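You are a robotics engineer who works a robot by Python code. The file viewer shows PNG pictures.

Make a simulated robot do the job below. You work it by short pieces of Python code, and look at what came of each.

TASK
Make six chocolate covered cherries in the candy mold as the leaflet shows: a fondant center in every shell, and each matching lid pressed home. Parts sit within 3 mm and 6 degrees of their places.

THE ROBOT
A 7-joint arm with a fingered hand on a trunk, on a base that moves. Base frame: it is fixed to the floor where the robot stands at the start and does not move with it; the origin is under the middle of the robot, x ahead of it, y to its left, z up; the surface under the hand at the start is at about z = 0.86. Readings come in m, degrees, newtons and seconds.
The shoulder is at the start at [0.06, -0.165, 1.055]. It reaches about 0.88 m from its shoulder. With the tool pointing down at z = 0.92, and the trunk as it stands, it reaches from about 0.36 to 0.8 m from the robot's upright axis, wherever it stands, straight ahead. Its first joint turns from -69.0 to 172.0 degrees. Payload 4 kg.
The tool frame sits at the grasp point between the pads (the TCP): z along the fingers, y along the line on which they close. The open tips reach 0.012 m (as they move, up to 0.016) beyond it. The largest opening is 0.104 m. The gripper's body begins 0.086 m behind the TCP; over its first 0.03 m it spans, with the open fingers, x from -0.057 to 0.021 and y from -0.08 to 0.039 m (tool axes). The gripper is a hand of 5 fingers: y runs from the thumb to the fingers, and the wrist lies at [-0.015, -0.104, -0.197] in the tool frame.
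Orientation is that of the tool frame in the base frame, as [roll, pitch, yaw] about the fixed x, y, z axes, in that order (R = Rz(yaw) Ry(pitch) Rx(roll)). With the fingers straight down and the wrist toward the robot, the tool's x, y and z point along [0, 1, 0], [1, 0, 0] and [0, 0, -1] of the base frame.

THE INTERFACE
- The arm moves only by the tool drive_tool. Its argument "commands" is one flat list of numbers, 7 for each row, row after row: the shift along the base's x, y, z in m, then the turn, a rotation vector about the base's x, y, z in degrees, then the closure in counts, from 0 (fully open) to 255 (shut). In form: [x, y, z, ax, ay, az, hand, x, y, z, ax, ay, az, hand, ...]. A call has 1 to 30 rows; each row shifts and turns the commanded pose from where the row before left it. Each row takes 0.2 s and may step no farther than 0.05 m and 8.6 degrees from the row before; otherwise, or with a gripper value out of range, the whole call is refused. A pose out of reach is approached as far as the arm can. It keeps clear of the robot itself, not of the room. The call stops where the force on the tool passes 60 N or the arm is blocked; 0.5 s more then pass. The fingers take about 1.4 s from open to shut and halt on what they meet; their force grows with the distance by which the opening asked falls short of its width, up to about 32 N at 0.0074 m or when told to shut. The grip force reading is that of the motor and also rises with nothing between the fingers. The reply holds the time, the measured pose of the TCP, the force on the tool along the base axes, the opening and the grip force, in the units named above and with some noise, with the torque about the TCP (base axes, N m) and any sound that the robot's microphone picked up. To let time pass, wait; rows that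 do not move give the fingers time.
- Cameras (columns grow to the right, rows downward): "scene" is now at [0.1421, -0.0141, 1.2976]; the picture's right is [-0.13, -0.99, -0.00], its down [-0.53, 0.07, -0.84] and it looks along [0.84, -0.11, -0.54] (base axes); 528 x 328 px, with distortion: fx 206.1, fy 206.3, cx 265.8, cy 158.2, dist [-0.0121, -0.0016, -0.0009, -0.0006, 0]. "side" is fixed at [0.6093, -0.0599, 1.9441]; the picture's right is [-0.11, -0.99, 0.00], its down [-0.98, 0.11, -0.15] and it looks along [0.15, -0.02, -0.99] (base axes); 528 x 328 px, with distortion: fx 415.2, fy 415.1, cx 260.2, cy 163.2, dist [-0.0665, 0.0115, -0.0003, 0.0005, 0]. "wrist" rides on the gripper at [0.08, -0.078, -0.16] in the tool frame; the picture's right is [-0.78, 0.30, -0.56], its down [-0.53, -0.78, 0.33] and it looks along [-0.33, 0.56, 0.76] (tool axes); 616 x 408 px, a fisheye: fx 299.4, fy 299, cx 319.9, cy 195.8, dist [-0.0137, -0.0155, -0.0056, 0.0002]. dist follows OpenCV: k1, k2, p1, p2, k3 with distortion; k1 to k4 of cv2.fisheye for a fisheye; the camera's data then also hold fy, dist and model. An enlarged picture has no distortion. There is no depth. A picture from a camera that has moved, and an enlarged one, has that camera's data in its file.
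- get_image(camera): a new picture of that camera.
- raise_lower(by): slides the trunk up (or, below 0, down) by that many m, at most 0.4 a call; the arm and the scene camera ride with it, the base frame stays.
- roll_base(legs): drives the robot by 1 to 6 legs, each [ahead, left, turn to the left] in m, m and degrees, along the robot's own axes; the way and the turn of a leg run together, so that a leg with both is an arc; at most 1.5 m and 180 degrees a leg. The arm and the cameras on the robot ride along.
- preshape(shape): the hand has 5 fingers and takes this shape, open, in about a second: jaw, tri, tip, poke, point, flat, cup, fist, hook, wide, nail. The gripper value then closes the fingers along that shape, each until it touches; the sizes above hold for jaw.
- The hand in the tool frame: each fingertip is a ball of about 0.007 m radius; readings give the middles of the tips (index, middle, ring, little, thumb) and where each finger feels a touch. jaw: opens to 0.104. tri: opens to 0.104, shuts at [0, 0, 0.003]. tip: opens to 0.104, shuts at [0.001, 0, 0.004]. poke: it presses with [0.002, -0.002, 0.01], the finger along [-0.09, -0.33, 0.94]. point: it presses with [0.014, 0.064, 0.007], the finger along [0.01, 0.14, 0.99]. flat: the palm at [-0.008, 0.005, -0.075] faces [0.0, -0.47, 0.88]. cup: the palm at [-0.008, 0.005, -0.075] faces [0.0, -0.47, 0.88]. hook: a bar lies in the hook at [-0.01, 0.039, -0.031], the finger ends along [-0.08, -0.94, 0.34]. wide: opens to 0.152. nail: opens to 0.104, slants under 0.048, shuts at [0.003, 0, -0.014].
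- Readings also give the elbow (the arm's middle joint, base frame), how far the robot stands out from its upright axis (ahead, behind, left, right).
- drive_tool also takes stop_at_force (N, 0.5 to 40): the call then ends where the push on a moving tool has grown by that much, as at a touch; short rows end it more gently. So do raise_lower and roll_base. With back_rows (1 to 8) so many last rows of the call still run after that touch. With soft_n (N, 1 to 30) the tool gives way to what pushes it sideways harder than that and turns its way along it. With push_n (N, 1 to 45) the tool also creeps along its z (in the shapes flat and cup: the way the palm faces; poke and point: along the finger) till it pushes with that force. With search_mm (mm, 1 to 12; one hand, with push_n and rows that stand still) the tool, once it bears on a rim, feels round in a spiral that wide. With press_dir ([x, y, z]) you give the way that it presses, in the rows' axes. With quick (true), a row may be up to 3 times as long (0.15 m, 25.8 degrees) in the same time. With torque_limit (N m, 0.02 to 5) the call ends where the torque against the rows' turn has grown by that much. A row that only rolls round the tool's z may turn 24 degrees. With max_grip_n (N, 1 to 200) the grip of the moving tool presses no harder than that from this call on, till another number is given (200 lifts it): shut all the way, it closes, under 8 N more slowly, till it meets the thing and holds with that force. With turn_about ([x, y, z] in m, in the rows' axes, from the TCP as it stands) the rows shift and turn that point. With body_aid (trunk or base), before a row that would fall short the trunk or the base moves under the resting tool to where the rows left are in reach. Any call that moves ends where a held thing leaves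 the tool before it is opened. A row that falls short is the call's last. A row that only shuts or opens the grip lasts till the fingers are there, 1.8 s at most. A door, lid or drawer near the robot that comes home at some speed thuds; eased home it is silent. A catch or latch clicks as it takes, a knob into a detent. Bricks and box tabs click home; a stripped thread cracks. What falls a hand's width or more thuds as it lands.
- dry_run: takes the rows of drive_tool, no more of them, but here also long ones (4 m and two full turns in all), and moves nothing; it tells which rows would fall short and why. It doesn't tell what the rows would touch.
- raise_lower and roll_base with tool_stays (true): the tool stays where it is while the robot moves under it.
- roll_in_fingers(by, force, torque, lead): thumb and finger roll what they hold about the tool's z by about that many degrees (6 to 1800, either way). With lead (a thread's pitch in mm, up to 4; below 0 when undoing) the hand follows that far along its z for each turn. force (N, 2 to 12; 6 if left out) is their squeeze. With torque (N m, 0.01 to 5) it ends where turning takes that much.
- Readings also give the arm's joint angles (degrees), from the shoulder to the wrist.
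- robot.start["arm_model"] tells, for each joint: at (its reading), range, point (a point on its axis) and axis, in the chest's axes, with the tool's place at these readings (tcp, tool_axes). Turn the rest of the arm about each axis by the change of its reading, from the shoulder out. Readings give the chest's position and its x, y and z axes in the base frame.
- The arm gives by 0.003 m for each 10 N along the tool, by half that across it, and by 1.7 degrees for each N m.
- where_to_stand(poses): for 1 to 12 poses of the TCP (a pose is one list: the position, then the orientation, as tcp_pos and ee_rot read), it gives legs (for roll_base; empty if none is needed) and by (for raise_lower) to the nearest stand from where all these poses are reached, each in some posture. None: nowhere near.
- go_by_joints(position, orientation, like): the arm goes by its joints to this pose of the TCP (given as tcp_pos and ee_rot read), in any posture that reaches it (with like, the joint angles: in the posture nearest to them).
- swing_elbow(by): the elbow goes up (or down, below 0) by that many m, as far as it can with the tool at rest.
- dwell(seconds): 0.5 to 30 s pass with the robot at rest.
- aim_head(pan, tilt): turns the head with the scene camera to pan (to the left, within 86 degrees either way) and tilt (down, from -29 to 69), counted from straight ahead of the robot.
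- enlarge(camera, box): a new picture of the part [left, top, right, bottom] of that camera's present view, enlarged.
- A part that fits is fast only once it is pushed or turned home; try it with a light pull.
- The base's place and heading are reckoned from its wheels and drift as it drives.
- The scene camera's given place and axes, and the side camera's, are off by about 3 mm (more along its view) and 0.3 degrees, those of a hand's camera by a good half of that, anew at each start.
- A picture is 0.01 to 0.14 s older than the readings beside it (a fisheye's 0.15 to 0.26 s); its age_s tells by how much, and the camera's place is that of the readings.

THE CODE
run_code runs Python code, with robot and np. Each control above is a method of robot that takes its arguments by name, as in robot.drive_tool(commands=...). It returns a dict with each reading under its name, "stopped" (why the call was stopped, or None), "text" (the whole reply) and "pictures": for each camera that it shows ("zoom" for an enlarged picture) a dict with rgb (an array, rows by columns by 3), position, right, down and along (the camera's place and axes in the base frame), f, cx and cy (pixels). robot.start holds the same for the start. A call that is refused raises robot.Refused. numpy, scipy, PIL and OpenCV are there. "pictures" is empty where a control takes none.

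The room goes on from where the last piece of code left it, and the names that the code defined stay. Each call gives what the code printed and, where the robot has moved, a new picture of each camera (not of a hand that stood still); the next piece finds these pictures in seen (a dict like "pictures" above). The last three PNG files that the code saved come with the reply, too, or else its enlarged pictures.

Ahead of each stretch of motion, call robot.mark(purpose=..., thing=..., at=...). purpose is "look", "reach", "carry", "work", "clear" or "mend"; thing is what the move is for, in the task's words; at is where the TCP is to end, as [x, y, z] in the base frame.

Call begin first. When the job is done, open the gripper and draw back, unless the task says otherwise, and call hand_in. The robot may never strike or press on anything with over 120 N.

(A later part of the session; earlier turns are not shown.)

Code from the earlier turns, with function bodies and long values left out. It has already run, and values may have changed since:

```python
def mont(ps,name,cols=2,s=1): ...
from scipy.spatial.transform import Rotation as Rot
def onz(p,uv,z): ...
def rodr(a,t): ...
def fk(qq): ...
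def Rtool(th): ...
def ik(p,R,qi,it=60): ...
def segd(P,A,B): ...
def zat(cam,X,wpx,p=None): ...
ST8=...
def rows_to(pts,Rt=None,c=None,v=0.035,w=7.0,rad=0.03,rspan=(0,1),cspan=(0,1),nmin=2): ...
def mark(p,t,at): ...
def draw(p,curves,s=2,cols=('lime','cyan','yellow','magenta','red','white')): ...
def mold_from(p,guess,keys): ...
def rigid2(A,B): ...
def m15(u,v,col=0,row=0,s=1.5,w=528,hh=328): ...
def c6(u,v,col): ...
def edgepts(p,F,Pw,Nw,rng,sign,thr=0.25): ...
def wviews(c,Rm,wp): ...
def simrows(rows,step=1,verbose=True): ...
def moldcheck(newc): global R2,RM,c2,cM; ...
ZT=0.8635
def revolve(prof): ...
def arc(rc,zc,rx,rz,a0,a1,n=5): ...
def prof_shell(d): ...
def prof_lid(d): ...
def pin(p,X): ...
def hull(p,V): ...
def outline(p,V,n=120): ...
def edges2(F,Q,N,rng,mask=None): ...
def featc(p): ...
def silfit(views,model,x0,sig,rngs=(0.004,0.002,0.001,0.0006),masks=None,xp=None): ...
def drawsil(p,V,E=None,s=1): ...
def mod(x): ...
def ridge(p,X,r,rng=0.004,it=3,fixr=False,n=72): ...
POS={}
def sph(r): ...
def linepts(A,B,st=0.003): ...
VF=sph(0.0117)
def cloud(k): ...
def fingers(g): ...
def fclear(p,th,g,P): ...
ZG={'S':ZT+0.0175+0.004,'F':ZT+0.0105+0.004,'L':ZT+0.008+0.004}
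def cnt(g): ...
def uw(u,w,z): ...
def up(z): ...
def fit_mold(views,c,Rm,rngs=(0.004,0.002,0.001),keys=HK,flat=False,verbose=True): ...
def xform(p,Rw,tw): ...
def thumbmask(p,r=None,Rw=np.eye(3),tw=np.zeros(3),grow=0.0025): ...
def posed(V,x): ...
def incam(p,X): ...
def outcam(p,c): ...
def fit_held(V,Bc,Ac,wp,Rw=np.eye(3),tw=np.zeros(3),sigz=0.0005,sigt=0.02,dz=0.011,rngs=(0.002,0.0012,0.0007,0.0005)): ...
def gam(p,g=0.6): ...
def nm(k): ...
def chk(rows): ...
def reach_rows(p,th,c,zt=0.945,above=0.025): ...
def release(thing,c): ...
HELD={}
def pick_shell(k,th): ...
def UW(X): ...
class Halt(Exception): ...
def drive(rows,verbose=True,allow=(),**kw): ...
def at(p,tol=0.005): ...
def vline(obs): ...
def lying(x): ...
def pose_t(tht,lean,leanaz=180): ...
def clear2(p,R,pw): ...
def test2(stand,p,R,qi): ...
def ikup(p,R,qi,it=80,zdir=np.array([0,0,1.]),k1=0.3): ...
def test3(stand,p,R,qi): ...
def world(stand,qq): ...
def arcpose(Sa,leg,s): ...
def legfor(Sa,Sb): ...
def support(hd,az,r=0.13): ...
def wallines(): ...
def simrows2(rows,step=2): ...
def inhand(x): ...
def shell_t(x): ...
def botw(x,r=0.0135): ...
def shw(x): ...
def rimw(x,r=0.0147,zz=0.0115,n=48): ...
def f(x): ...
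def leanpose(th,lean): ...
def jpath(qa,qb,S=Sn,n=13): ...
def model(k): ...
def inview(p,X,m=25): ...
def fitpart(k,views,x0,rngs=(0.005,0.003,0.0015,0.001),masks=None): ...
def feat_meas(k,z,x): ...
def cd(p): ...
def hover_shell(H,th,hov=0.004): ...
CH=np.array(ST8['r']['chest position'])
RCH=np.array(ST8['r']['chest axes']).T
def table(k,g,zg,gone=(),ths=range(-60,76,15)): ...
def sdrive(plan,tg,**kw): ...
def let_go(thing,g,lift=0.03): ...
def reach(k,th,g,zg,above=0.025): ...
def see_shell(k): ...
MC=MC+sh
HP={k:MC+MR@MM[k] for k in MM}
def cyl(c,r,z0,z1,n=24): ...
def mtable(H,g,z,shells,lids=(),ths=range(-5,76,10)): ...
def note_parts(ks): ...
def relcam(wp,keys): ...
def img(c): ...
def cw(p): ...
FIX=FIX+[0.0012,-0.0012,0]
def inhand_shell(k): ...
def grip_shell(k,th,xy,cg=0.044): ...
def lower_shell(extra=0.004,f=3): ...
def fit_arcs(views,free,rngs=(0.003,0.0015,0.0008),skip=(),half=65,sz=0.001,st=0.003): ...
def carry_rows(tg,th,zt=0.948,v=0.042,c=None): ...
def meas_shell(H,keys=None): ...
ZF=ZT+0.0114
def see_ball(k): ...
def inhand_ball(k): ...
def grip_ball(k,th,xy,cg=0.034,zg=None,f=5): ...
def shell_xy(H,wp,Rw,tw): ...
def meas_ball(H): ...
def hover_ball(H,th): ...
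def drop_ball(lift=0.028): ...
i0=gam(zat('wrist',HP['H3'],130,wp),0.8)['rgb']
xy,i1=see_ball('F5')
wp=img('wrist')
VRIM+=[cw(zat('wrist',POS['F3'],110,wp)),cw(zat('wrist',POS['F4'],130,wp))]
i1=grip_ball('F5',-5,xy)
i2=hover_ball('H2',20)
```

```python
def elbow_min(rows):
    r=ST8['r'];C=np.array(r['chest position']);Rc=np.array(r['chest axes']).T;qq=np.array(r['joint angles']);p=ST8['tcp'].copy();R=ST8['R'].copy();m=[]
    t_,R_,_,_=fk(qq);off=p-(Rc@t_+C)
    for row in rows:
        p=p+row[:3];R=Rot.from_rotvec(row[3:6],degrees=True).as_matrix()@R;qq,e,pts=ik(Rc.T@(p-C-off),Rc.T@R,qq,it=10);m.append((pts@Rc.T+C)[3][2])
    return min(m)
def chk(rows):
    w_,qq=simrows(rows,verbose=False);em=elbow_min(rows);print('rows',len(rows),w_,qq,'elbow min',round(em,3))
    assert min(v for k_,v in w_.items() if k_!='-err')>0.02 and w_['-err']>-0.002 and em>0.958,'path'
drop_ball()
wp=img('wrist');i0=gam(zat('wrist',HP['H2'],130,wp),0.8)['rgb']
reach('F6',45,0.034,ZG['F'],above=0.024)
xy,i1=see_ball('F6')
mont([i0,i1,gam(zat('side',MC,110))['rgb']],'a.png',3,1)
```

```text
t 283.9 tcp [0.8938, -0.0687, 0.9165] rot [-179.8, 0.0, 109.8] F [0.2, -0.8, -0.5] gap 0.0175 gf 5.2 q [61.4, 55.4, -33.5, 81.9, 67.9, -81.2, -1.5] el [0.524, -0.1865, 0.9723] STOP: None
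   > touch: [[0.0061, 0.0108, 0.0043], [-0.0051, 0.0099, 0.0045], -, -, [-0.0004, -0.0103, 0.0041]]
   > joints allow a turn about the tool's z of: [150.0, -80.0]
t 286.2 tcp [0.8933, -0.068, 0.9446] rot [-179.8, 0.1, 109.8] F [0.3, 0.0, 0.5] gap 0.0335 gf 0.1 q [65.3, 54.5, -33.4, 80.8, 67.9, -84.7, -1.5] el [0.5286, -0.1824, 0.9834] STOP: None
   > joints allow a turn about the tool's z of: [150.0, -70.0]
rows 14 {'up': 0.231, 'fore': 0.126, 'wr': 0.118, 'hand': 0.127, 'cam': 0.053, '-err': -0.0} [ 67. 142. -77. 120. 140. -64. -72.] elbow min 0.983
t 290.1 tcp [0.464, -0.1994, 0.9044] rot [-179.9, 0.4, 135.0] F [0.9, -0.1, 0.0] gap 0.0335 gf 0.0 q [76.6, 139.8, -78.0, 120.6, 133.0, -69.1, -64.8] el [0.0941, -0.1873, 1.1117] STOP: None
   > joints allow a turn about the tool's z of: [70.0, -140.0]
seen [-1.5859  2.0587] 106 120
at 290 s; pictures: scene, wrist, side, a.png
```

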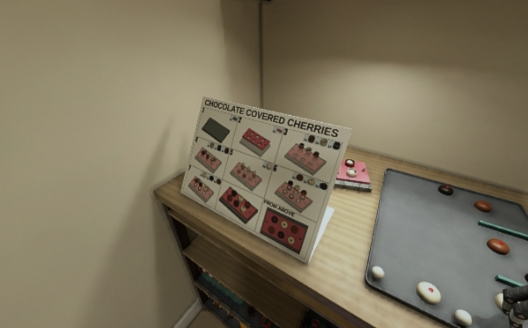

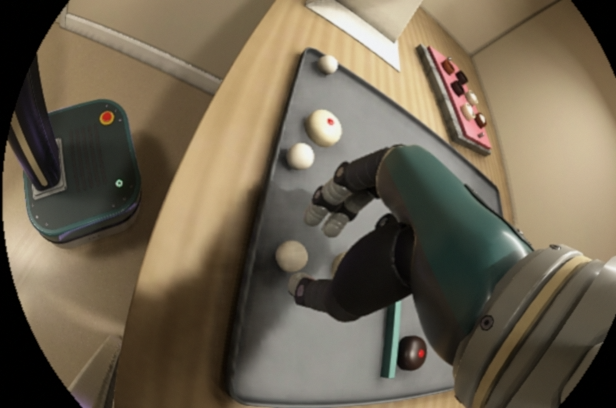

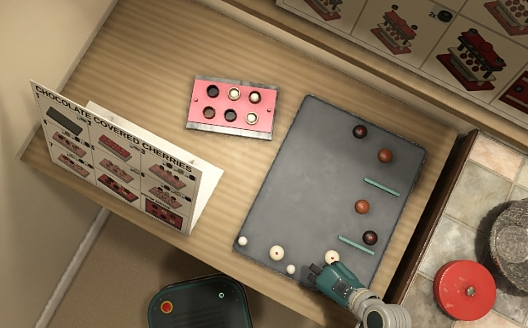

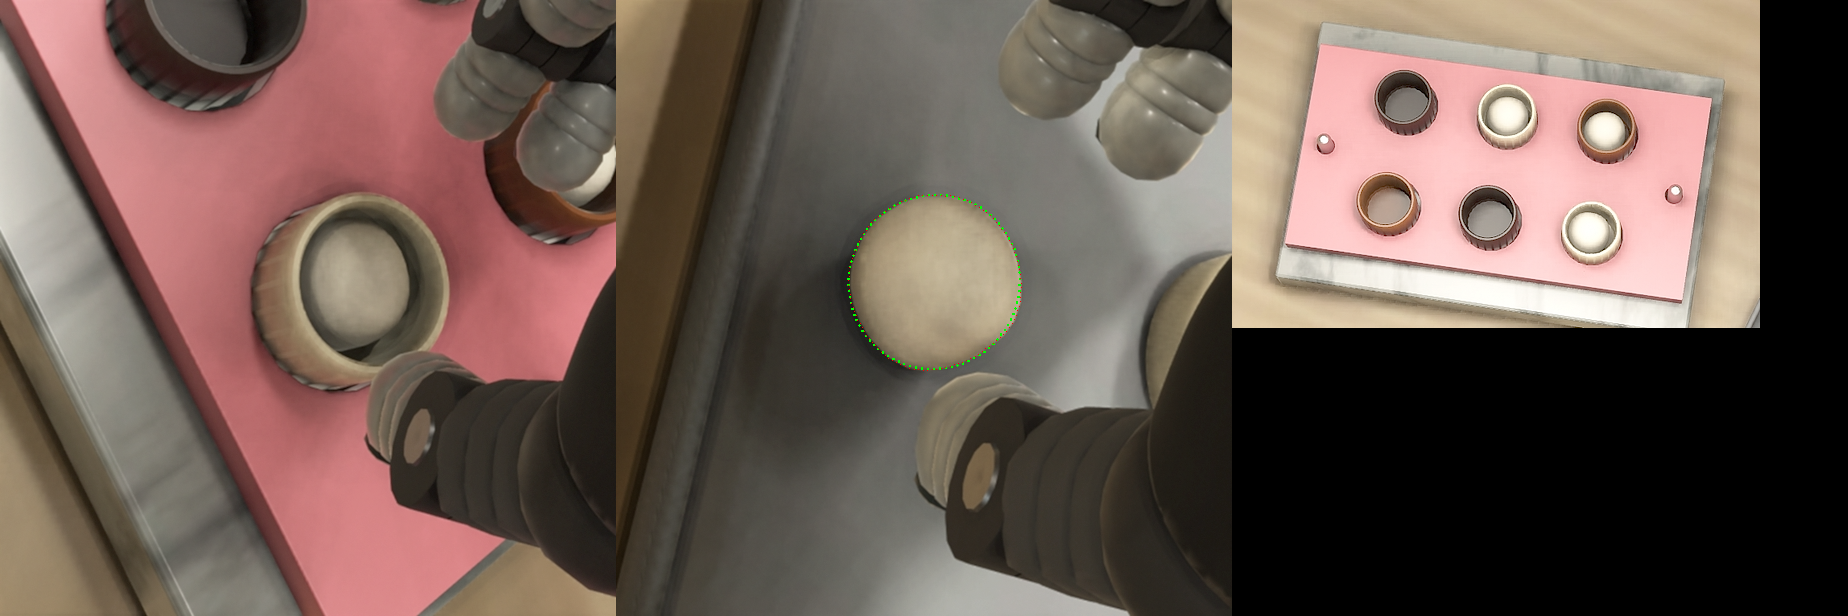

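```python
wp=img('wrist');VRIM+=[cw(zat('wrist',POS['F3'],70,wp)),cw(zat('wrist',POS['F4'],110,wp))]
i1=grip_ball('F6',45,xy);POS.pop('F6')
i2=hover_ball('H6',45)
mont([i1,i2],'a.png',2,1.1)
```

```text
t 291.1 tcp [0.4627, -0.1971, 0.88] rot [179.9, -0.4, 135.1] F [-0.1, -0.5, 0.2] gap 0.0335 gf 0.0 q [77.4, 139.5, -82.7, 121.1, 131.3, -66.6, -66.3] el [0.0935, -0.1882, 1.1065] STOP: None
   > joints allow a turn about the tool's z of: [30.0, -150.0]
t 292.8 tcp [0.4627, -0.1972, 0.8801] rot [-180.0, -0.4, 134.9] F [1.3, 0.6, -0.5] gap 0.0147 gf 5.1 q [77.4, 139.5, -82.7, 121.1, 131.3, -66.6, -66.3] el [0.0935, -0.1882, 1.1065] STOP: None
   > mean force: [0.07, 0.03, 0.18]
   > touch: [[0.006, 0.0098, 0.0041], [-0.0068, 0.0106, 0.0032], -, -, [-0.0001, -0.0113, 0.0044]]
   > joints allow a turn about the tool's z of: [30.0, -150.0]
in hand [0.4305 0.5817 4.8758] 78 96
rows 21 {'up': 0.171, 'fore': 0.072, 'wr': 0.09, 'hand': 0.1, 'cam': 0.029, '-err': -0.0} [ 75.  44. -48.  69.  81. -80. -22.] elbow min 0.997
t 297.9 tcp [0.9247, 0.04, 0.9203] rot [-179.9, -0.1, 135.1] F [-0.5, -0.6, -0.8] gap 0.0142 gf 5.4 q [76.3, 45.6, -51.7, 70.0, 83.3, -78.1, -21.1] el [0.5748, -0.139, 1.0072] STOP: None
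   > touch: [[0.0058, 0.0099, 0.0039], [-0.0068, 0.0107, 0.0028], -, -, [-0.0005, -0.0109, 0.004]]
   > joints allow a turn about the tool's z of: [160.0, -50.0]
arcs [-2.42  0.53 -0.98] [ 0.03 -0.04  0.02] 120 138 {'H1': (36, -0.0), 'H2': (18, -0.0), 'H3': (21, 0.04), 'H4': (21, 0.03), 'H5': (24, -0.1), 'H6': (18, 0.07)}
cam shift at tcp [ 2.4578 -0.5078  0.9553]
moved [ 0.4568 -0.6561 -0.1695] 78 96 err mm [-2.8257  1.0732] centre over rim 12.330811164184773 tcp z 0.9211677124297584
at 298 s; pictures: scene, wrist, side, a.png
```

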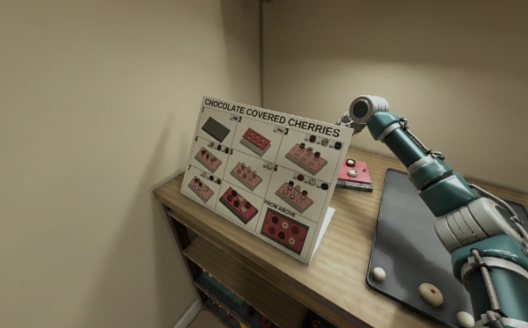

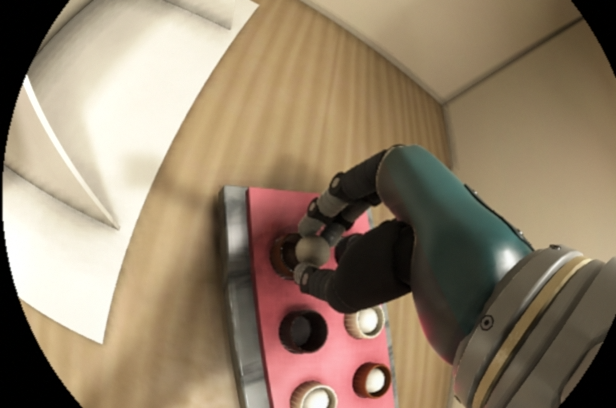

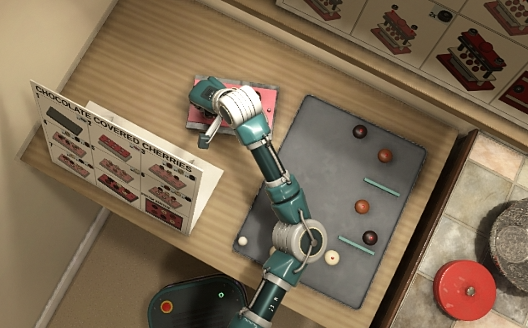

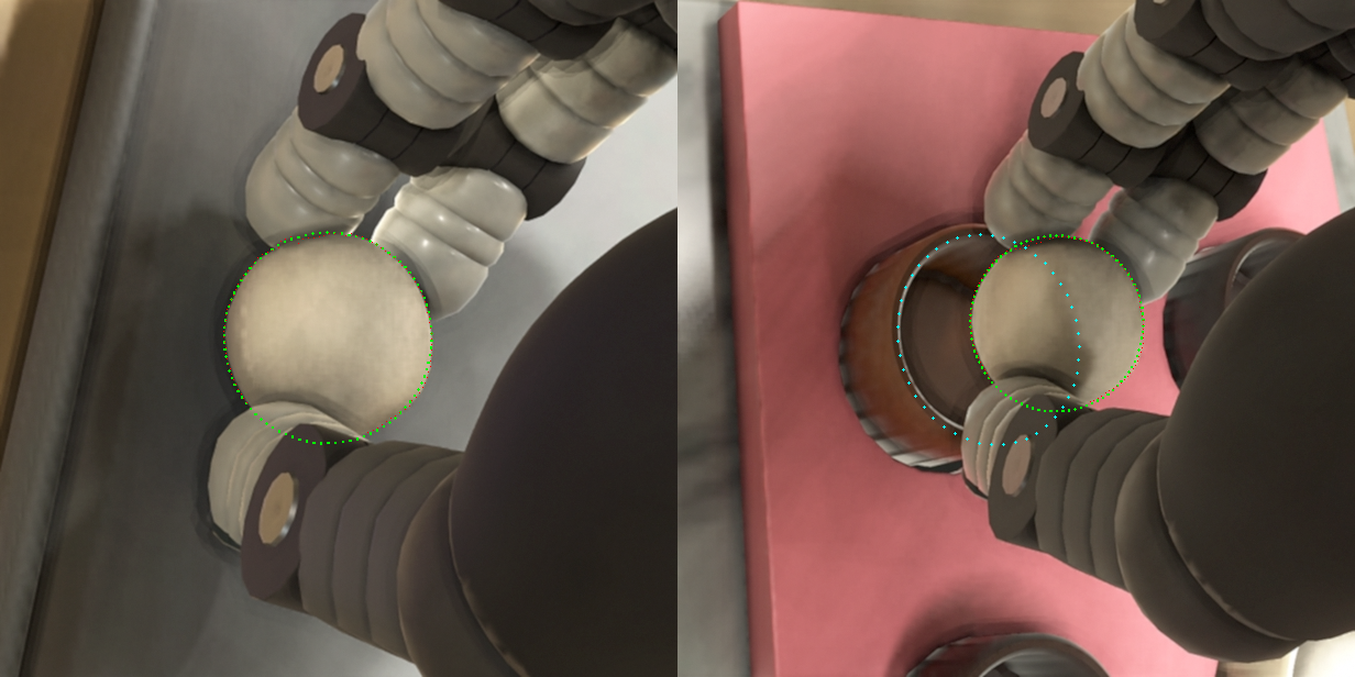

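```python
def drop_ball(H,lift=0.028):
    e=HELD['err'].copy();dz=0.9163-HELD['tz'];assert np.linalg.norm(e)<0.005;x0=HELD['x'].copy()
    drive([[e[0]*0.6,e[1]*0.6,dz*0.6,0,0,0,255],[e[0]*0.4,e[1]*0.4,dz*0.4,0,0,0,255]])
    meas_ball(H);print('asked',np.r_[e,dz]*1e3,'got',(HELD['x']-x0)*1e3)
    assert np.linalg.norm(HELD['err'])<0.003
    let_go('fondant center',0.034,lift)
drop_ball('H6')
wp=img('wrist');i0=gam(zat('wrist',HP['H6'],130,wp),0.8)['rgb']
mont([i0]+[draw(v,[FIX],1) for v in VRIM],'a.png',3,1)
```

```text
t 298.8 tcp [0.9224, 0.0401, 0.9169] rot [-179.9, -0.1, 135.1] F [0.2, -0.4, 0.7] gap 0.0143 gf 5.0 q [75.6, 46.0, -51.6, 70.9, 83.2, -77.6, -20.8] el [0.5749, -0.1409, 1.0028] STOP: None
   > touch: [[0.0055, 0.0104, 0.004], [-0.007, 0.0109, 0.0028], -, -, [0.0005, -0.0116, 0.0034]]
   > joints allow a turn about the tool's z of: [160.0, -50.0]
arcs [-0.32 -0.72 -0.29] [ 0.   -0.04  0.02] 110 118 {'H1': (33, -0.02), 'H2': (18, 0.04), 'H3': (17, 0.05), 'H4': (18, -0.0), 'H5': (15, -0.07), 'H6': (17, 0.08)}
cam shift at tcp [0.3638 0.7251 0.2943]
moved [ 0.3361 -0.6433 -0.1007] 77 95 err mm [1.0992 0.3526] centre over rim 7.799849973019746 tcp z 0.916606626775804
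asked [-2.8257  1.0732 -4.8677] got [-3.9249  0.7205 -4.531 ]
t 301.0 tcp [0.9219, 0.0394, 0.945] rot [-179.9, -0.2, 135.1] F [-0.2, 0.2, -0.2] gap 0.0333 gf 0.0 q [78.6, 45.3, -51.0, 69.8, 83.4, -80.7, -20.4] el [0.5765, -0.1366, 1.0134] STOP: None
   > joints allow a turn about the tool's z of: [160.0, -50.0]
at 301 s; pictures: scene, wrist, side, a.png
```

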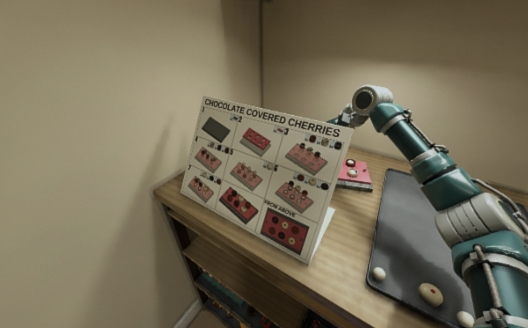

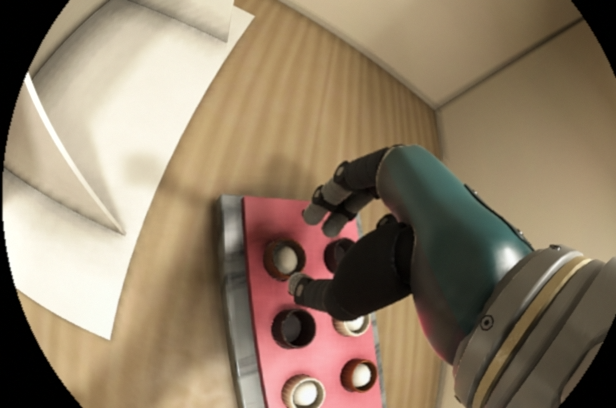

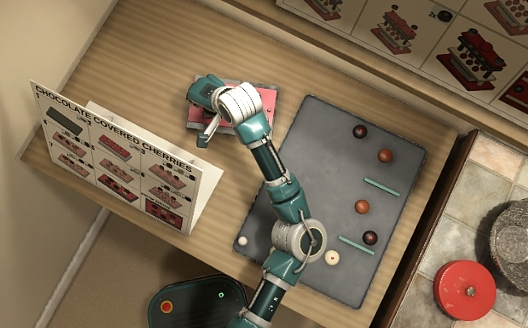

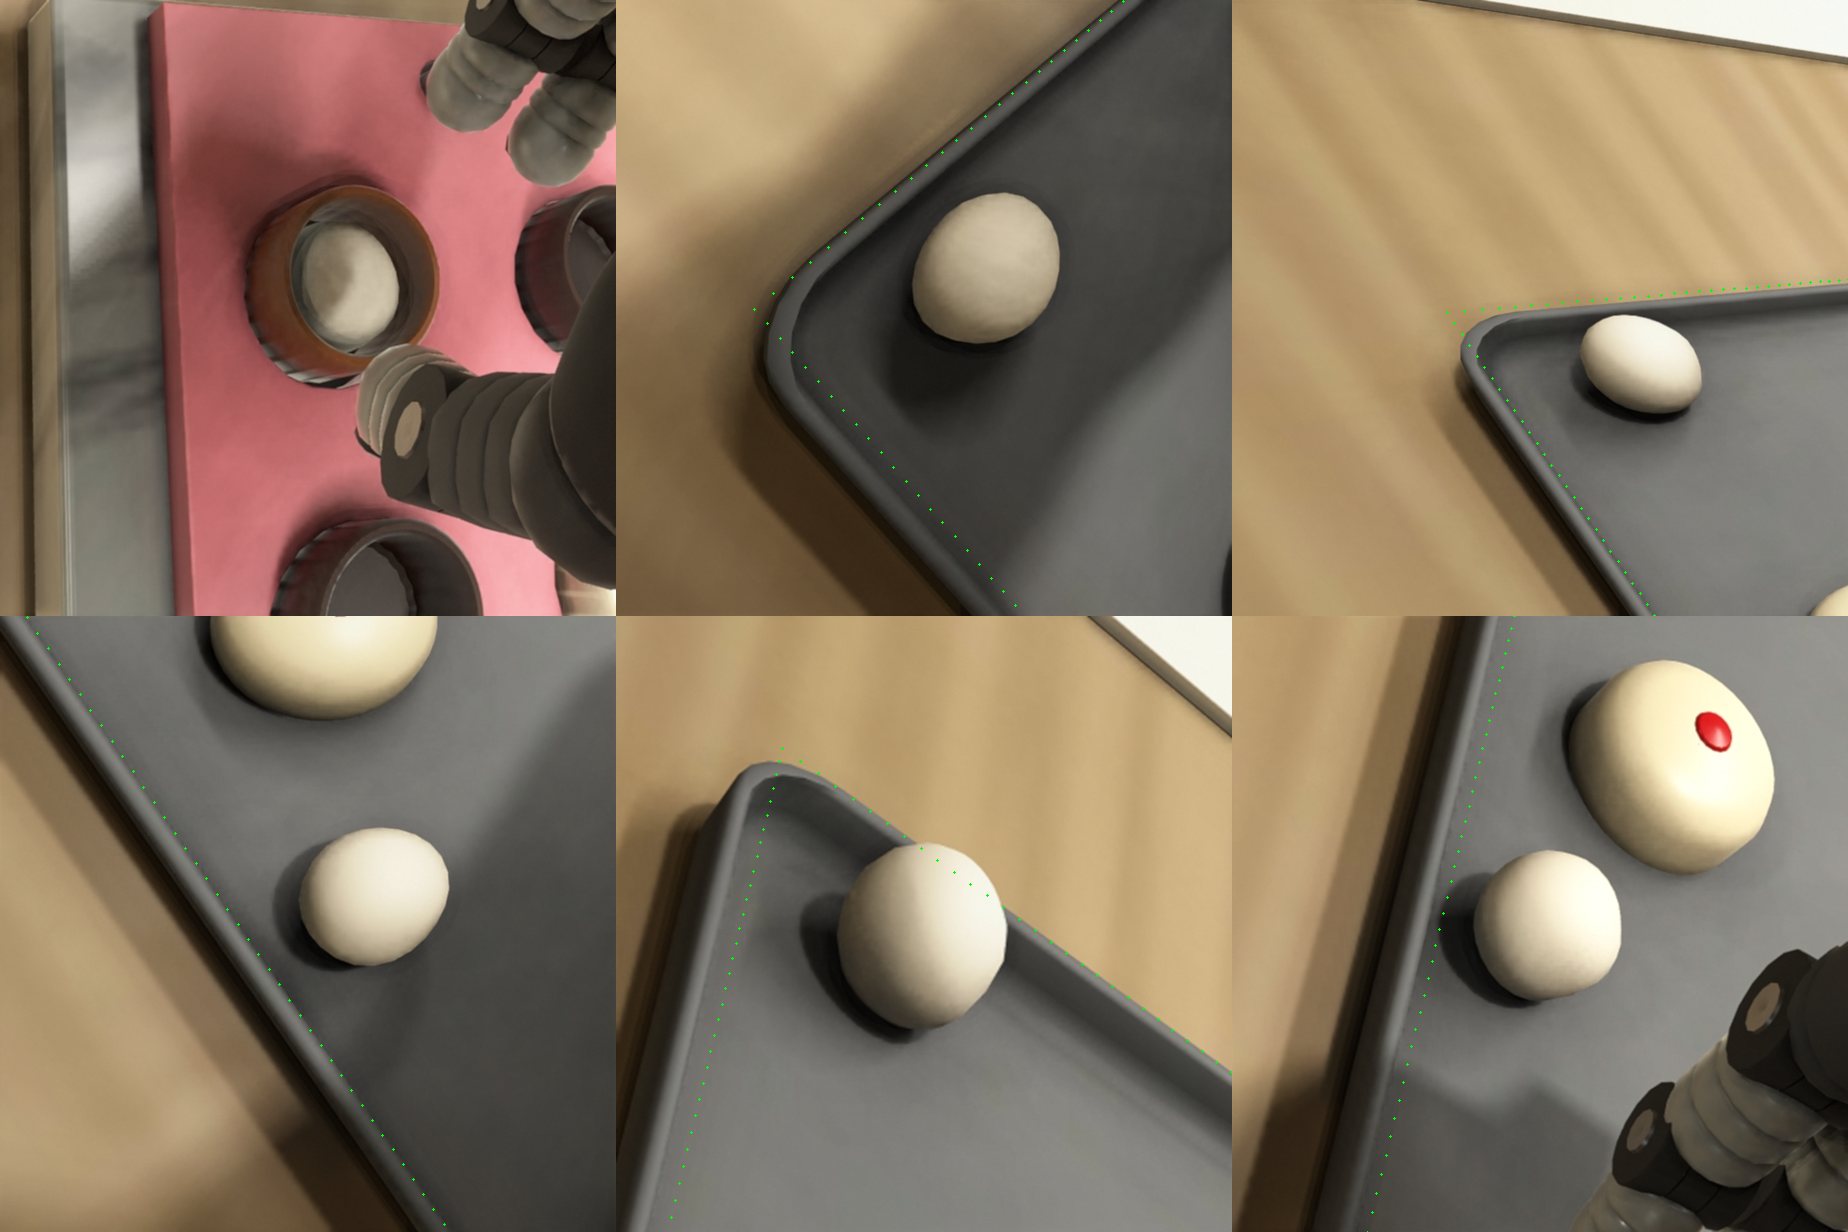

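```python
pk={(0,'F3','left'):[(289,190),(444,65)],(1,'F3','left'):[(368,308),(568,291)],(3,'F3','left'):[(244,192),(534,406)],
    (0,'F3','front'):[(215,440),(345,575)],(1,'F3','front'):[(265,415),(385,585)],(3,'F3','front'):[(105,240),(25,520)],
    (2,'F4','front'):[(100,135),(380,530)],(4,'F4','front'):[(243,60),(135,520)]}
for (i,k,nm_),pts in pk.items():
    v=VRIM[i];x,inf=silfit([v],lambda x:[VF+[x[0],x[1],ZF]],POS[k][:2],[.005,.005],rngs=(0.005,0.003,0.0015,0.0008));out=[]
    for zz in (0.867,0.869,0.871,0.873):
        A,B_=[onz(v,q_,zz)[:2] for q_ in pts];n_=np.array([B_[1]-A[1],A[0]-B_[0]]);n_/=np.linalg.norm(n_);out.append(round(abs((x-A)@n_)*1e3,1))
    print(i,k,nm_,x.round(4),out,round(np.degrees(np.arctan2(*(B_-A)[::-1]))))
```

```text
0 F3 left [ 0.5863 -0.0084] [np.float64(18.6), np.float64(18.7), np.float64(18.9), np.float64(19.0)] -34
1 F3 left [ 0.5859 -0.0108] [np.float64(23.8), np.float64(22.2), np.float64(20.6), np.float64(18.9)] -33
3 F3 left [ 0.5838 -0.0091] [np.float64(28.6), np.float64(25.4), np.float64(22.3), np.float64(19.1)] -34
0 F3 front [ 0.5863 -0.0084] [np.float64(30.3), np.float64(30.3), np.float64(30.3), np.float64(30.3)] -121
1 F3 front [ 0.5859 -0.0108] [np.float64(30.5), np.float64(30.7), np.float64(30.9), np.float64(31.1)] -122
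3 F3 front [ 0.5838 -0.0091] [np.float64(28.3), np.float64(28.9), np.float64(29.5), np.float64(30.1)] -124
2 F4 front [ 0.5029 -0.1222] [np.float64(19.5), np.float64(19.7), np.float64(19.9), np.float64(20.1)] -122
4 F4 front [ 0.5012 -0.1205] [np.float64(18.2), np.float64(18.9), np.float64(19.6), np.float64(20.3)] -122
at 301 s; pictures: none, as the robot has not moved
```

```python
POS['F4'][:2]=[0.5022,-0.1213];POS['F3'][:2]=[0.5855,-0.0094];POS['Lw2'][:2]=[0.5462,-0.0918]
reach('F4',48,0.031,ZG['F'],above=0.022)
xy,i1=see_ball('F4')
note_parts(['Lw2'])
mont([i1,gam(zat('side',MC,110))['rgb']],'a.png',2,1.2)
```

```text
rows 16 {'up': 0.184, 'fore': 0.079, 'wr': 0.092, 'hand': 0.102, 'cam': 0.029, '-err': -0.0} [ 69. 136. -72. 131. 133. -58. -56.] elbow min 1.012
t 305.3 tcp [0.5029, -0.122, 0.9028] rot [179.9, 0.5, 137.8] F [0.2, -0.1, 0.0] gap 0.0309 gf 0.0 q [71.7, 134.7, -73.3, 131.8, 130.6, -58.7, -53.7] el [0.1232, -0.2034, 1.1297] STOP: None
   > joints allow a turn about the tool's z of: [30.0, -170.0]
seen [0.0091 0.0136] 109 111
Lw2 [0.  0.1] 40 [0.  0.1] 0
at 305 s; pictures: scene, wrist, side, a.png
```

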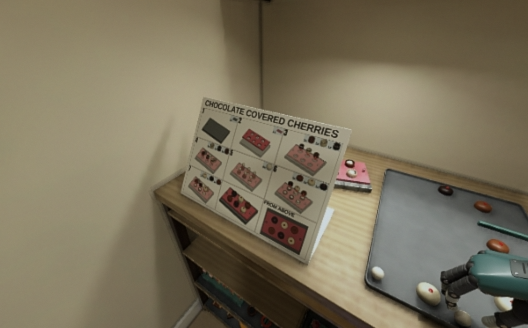

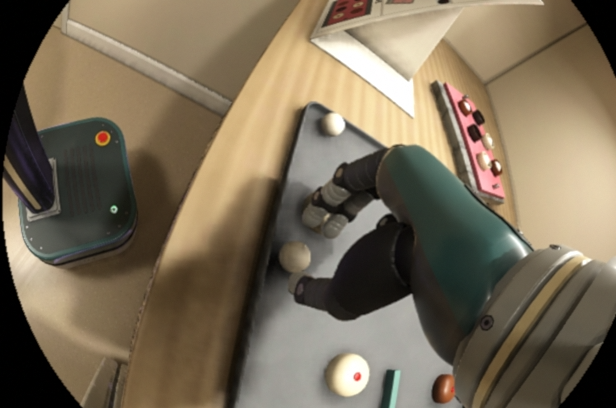

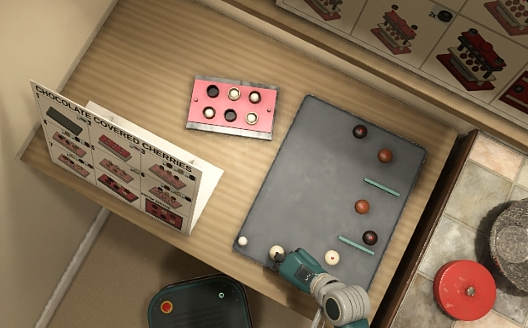

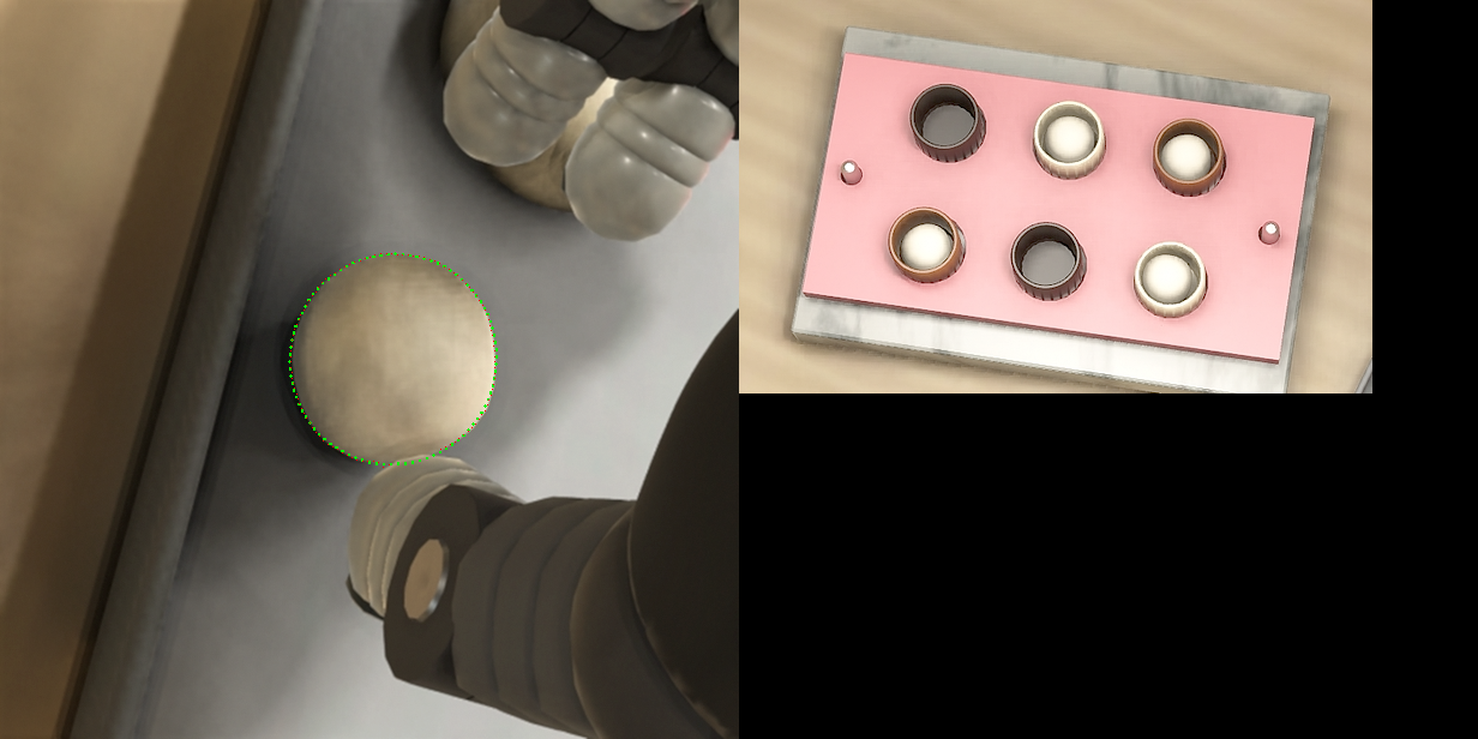

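```python
i1=grip_ball('F4',48,xy,cg=0.031,zg=0.881);POS.pop('F4')
i2=hover_ball('H5',50)
mont([i1,i2],'a.png',2,1.1)
```

```text
t 306.1 tcp [0.5021, -0.1215, 0.8819] rot [-180.0, 0.0, 138.4] F [-0.2, -0.2, 2.1] gap 0.0308 gf 0.1 q [71.5, 133.7, -77.4, 131.9, 128.7, -56.2, -55.2] el [0.1301, -0.2093, 1.1279] STOP: None
   > touch: [-, [-0.0087, 0.0401, 0.0006], -, -, -]
   > joints allow a turn about the tool's z of: [30.0, -110.0]
t 307.6 tcp [0.5023, -0.1215, 0.8817] rot [-179.9, 0.0, 138.4] F [-1.0, -0.9, -0.4] gap 0.0153 gf 5.4 q [71.4, 133.6, -77.4, 131.9, 128.6, -56.2, -55.1] el [0.1301, -0.2093, 1.1279] STOP: None
   > mean force: [-0.12, -0.05, 0.13]
   > touch: [[0.007, 0.0099, 0.0033], [-0.0051, 0.0099, 0.0042], -, -, [0.0002, -0.0114, 0.0053]]
   > joints allow a turn about the tool's z of: [30.0, -110.0]
in hand [1.2172 0.1645 6.1818] 85 95
rows 21 {'up': 0.103, 'fore': 0.07, 'wr': 0.155, 'hand': 0.165, 'cam': 0.09, '-err': -0.0} [ 83.  32. -48.  40.  81. -81. -43.] elbow min 1.015
t 312.7 tcp [0.981, 0.0248, 0.9221] rot [179.9, -0.3, 139.9] F [-0.7, -0.7, 0.3] gap 0.0152 gf 5.1 q [82.2, 33.3, -47.4, 42.2, 80.8, -81.5, -41.5] el [0.6164, -0.0771, 1.0273] STOP: None
   > touch: [[0.0056, 0.0092, 0.0044], [-0.0056, 0.0099, 0.0042], -, -, [-0.0006, -0.0112, 0.0049]]
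   > joints allow a turn about the tool's z of: [130.0, -10.0]
arcs [-2.76 -0.35 -0.75] [-0.02  0.    0.  ] 62 76 {'H3': (19, 0.01), 'H4': (19, 0.02), 'H5': (19, 0.01), 'H6': (19, 0.09)}
cam shift at tcp [2.7634 0.3412 0.7679]
moved [ 0.2008 -0.4446 -0.1049] 74 95 err mm [-2.0682 -1.2307] centre over rim 11.450460710985544 tcp z 0.92202775308841
at 313 s; pictures: scene, wrist, side, a.png
```

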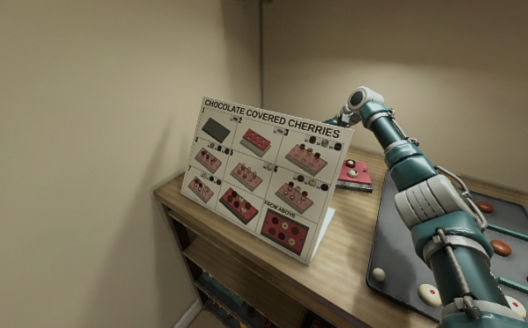

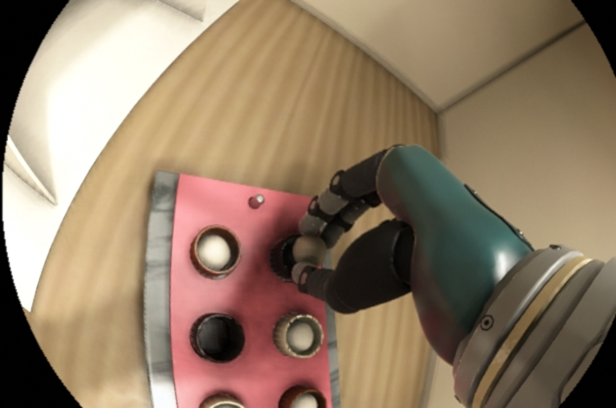

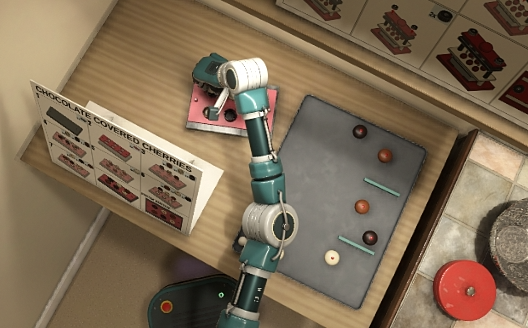

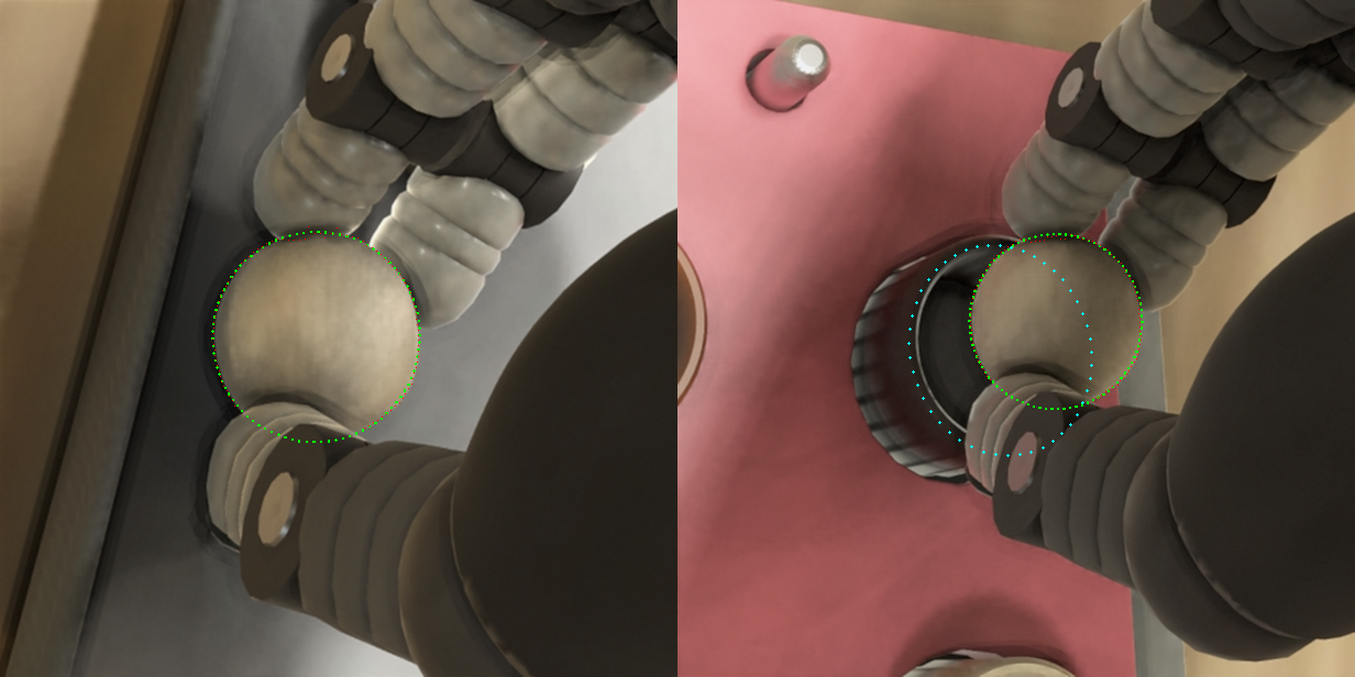

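```python
HELD['err']=np.array([-0.0008,-0.001])
drop_ball('H5')
wp=img('wrist');i0=gam(zat('wrist',HP['H5'],130,wp),0.8)['rgb'];mont([i0],'a.png',1,1)
def tiltpose(th,t): return Rtool(th)@rodr(np.array([1.,0,0]),np.radians(-t))
print(tiltpose(45,8)[:,1])
F3=POS['F3'][:2];nl=np.array([np.cos(np.radians(56.5)),np.sin(np.radians(56.5))]);nf=np.array([-nl[1],nl[0]])
tt=np.linspace(-0.022,0.08,100)
RIM3=np.vstack([np.c_[F3+nl*0.019-nf*tt[:,None],np.full(100,0.8715)],np.c_[F3+nf*0.0305-nl*(tt[:,None]+0.012),np.full(100,0.8715)]])
def fclearR(p,R,g,P): return [round((segd(P,p+R@np.array(A),p+R@np.array(B))-r_-0.0015)*1e3,1) for A,B,r_ in fingers(g)]
for th in (35,45,60):
  for t in (0,8,12):
    R=tiltpose(th,t);p=np.r_[F3,ZF]-R@np.array([0.0005,0,0.0065])
    qq,e,pts=ik(RCH.T@(p-CH),RCH.T@R,[60,110,-55,135,100,-65,-15],it=14);c=clear2(p,R,pts@RCH.T+CH)
    print(th,t,p.round(4),fclearR(p,R,0.029,RIM3),fclearR(p,R,0.02,RIM3)[::2],qq.round(0),round(e,4),round(min(c[j] for j in('up','fore','wr','hand','cam')),3),'thumb bottom',round((p+R@np.array([0,-0.023,0.003]))[2]-0.008-ZT,4))
```

```text
t 313.4 tcp [0.9803, 0.0255, 0.9166] rot [179.9, -0.3, 140.0] F [0.6, 0.7, -0.3] gap 0.0152 gf 4.9 q [81.5, 33.6, -47.3, 42.7, 80.9, -81.2, -41.6] el [0.6136, -0.0792, 1.0256] STOP: None
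   > touch: [[0.006, 0.0097, 0.0039], [-0.0059, 0.0097, 0.0038], -, -, [-0.0004, -0.0108, 0.0046]]
   > joints allow a turn about the tool's z of: [130.0, -10.0]
arcs [-0.97  0.53 -1.2 ] [-0.02  0.01  0.03] 58 76 {'H3': (19, 0.05), 'H4': (19, 0.01), 'H5': (19, 0.01), 'H6': (19, 0.06)}
cam shift at tcp [ 0.9861 -0.5648  1.2218]
moved [ 0.2064 -0.414  -0.1459] 76 94 err mm [-0.5527  0.0294] centre over rim 7.685558965835115 tcp z 0.9179816058578422
asked [-0.8    -1.     -5.7278] got [-1.5154 -1.2601 -3.7649]
t 315.7 tcp [0.9807, 0.0235, 0.9429] rot [179.9, -0.5, 139.8] F [-0.3, 0.0, 0.2] gap 0.0309 gf 0.0 q [86.2, 33.3, -50.9, 40.3, 83.4, -82.7, -41.3] el [0.6182, -0.0762, 1.0447] STOP: None
   > joints allow a turn about the tool's z of: [130.0, -10.0]
[0.7002 0.7002 0.1392]
35 0 [ 0.5858 -0.0098  0.8814] [np.float64(-2.4), np.float64(12.3), np.float64(-2.8), np.float64(8.9), np.float64(13.0), np.float64(15.4)] [np.float64(-3.4), np.float64(-0.1), np.float64(14.5)] [ 61. 113. -62. 143.  95. -45.   4.] 0.0 0.087 thumb bottom 0.0069
35 8 [ 0.585  -0.0103  0.8813] [np.float64(0.0), np.float64(14.8), np.float64(0.1), np.float64(12.3), np.float64(10.9), np.float64(10.2)] [np.float64(-1.0), np.float64(1.8), np.float64(12.7)] [ 64. 119. -70. 144.  97. -33.  -4.] 0.0031 0.096 thumb bottom 0.0037
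35 12 [ 0.5847 -0.0106  0.8813] [np.float64(1.2), np.float64(16.1), np.float64(1.6), np.float64(14.1), np.float64(9.5), np.float64(7.8)] [np.float64(0.1), np.float64(2.8), np.float64(11.3)] [ 66. 121. -75. 144.  99. -28.  -9.] 0.0076 0.101 thumb bottom 0.002
45 0 [ 0.5859 -0.0098  0.8814] [np.float64(-2.6), np.float64(12.2), np.float64(-3.4), np.float64(10.3), np.float64(16.8), np.float64(19.8)] [np.float64(-3.3), np.float64(-1.8), np.float64(17.7)] [ 63. 111. -63. 139. 105. -47. -13.] 0.0 0.084 thumb bottom 0.0069
45 8 [ 0.5852 -0.0104  0.8813] [np.float64(-0.1), np.float64(14.8), np.float64(-0.5), np.float64(13.2), np.float64(15.8), np.float64(15.6)] [np.float64(-0.9), np.float64(0.4), np.float64(16.8)] [ 67. 116. -72. 140. 111. -38. -24.] 0.0 0.094 thumb bottom 0.0037
45 12 [ 0.5849 -0.0107  0.8813] [np.float64(1.2), np.float64(16.1), np.float64(1.0), np.float64(14.7), np.float64(15.1), np.float64(13.7)] [np.float64(0.2), np.float64(1.5), np.float64(16.2)] [ 70. 118. -77. 140. 115. -34. -31.] 0.0 0.099 thumb bottom 0.002
60 0 [ 0.5859 -0.0096  0.8814] [np.float64(-3.2), np.float64(11.8), np.float64(-2.9), np.float64(11.9), np.float64(22.6), np.float64(28.1)] [np.float64(-2.7), np.float64(-3.1), np.float64(22.4)] [ 64. 108. -64. 134. 116. -53. -34.] 0.0 0.08 thumb bottom 0.0069
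60 8 [ 0.5855 -0.0104  0.8813] [np.float64(-0.5), np.float64(14.6), np.float64(-0.3), np.float64(14.4), np.float64(22.1), np.float64(25.2)] [np.float64(-0.4), np.float64(-0.8), np.float64(21.9)] [ 69. 112. -73. 133. 124. -47. -46.] 0.0 0.091 thumb bottom 0.0037
60 12 [ 0.5853 -0.0108  0.8813] [np.float64(0.9), np.float64(16.0), np.float64(1.0), np.float64(15.6), np.float64(22.0), np.float64(24.0)] [np.float64(0.8), np.float64(0.4), np.float64(21.8)] [ 72. 113. -78. 133. 129. -45. -52.] 0.0 0.096 thumb bottom 0.002
at 316 s; pictures: scene, wrist, side, a.png
```

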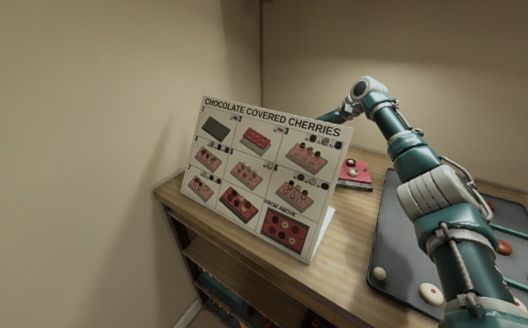

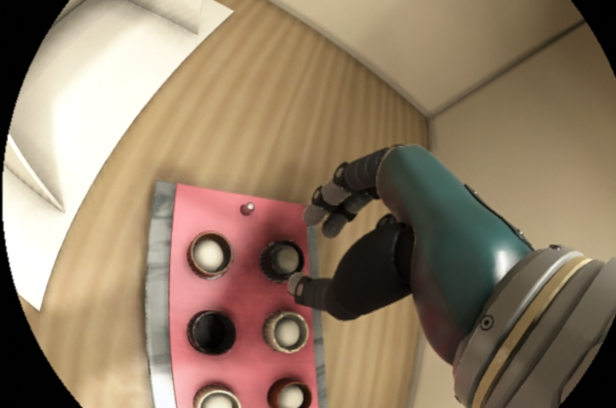

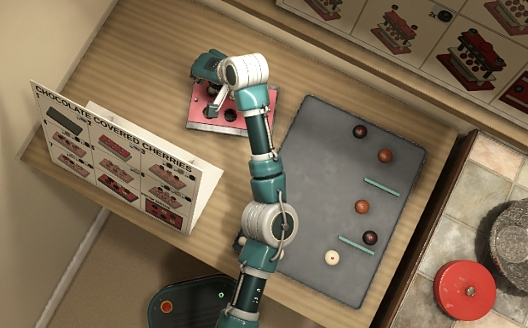

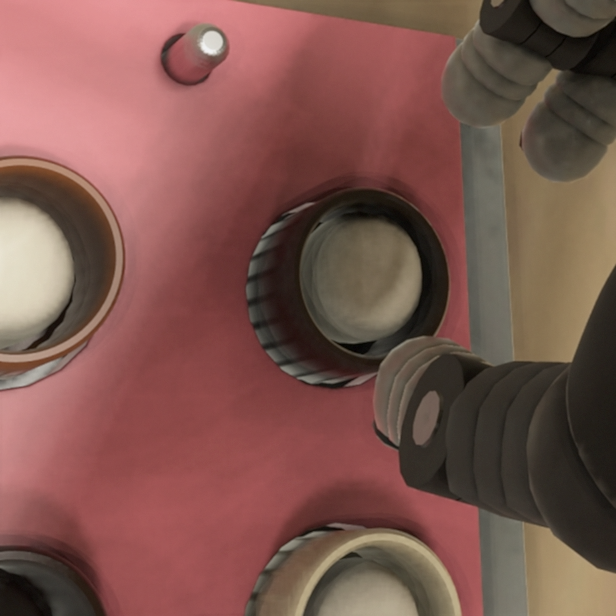

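```python
R3=tiltpose(45,13);INH3=np.array([0.0005,0,0.0072]);p=np.r_[F3,ZF]-R3@INH3;tg=p+[0,0,0.02];c=cnt(0.030)
def plan(): return rows_to([up(0.948),uw(0.785,0.31,0.95),uw(0.60,0.29,0.948),[*tg[:2],0.935],tg],R3,c,v=0.045,rad=0.05,rspan=(0.08,0.85),cspan=(0.3,0.8))
chk(plan());mark('reach','fondant center',p)
sdrive(plan,tg)
xy,i1=see_ball('F3')
note_parts(['Lw2'])
mont([i1,gam(zat('side',MC,110))['rgb']],'a.png',2,1.2)
```

```text
rows 15 {'up': 0.115, 'fore': 0.079, 'wr': 0.156, 'hand': 0.1, 'cam': 0.09, '-err': -0.0} [ 51. 125. -60. 140. 136. -28. -45.] elbow min 1.011
t 319.8 tcp [0.5848, -0.0109, 0.9023] rot [166.9, 0.4, 135.1] F [0.4, 0.1, 0.3] gap 0.0291 gf 0.0 q [52.2, 123.5, -61.1, 140.1, 132.2, -27.8, -42.3] el [0.2076, -0.2364, 1.1674] STOP: None
   > joints allow a turn about the tool's z of: [10.0, -190.0]
seen [-0.8994  0.8858] 85 98
Lw2 out
at 320 s; pictures: scene, wrist, side, a.png
```

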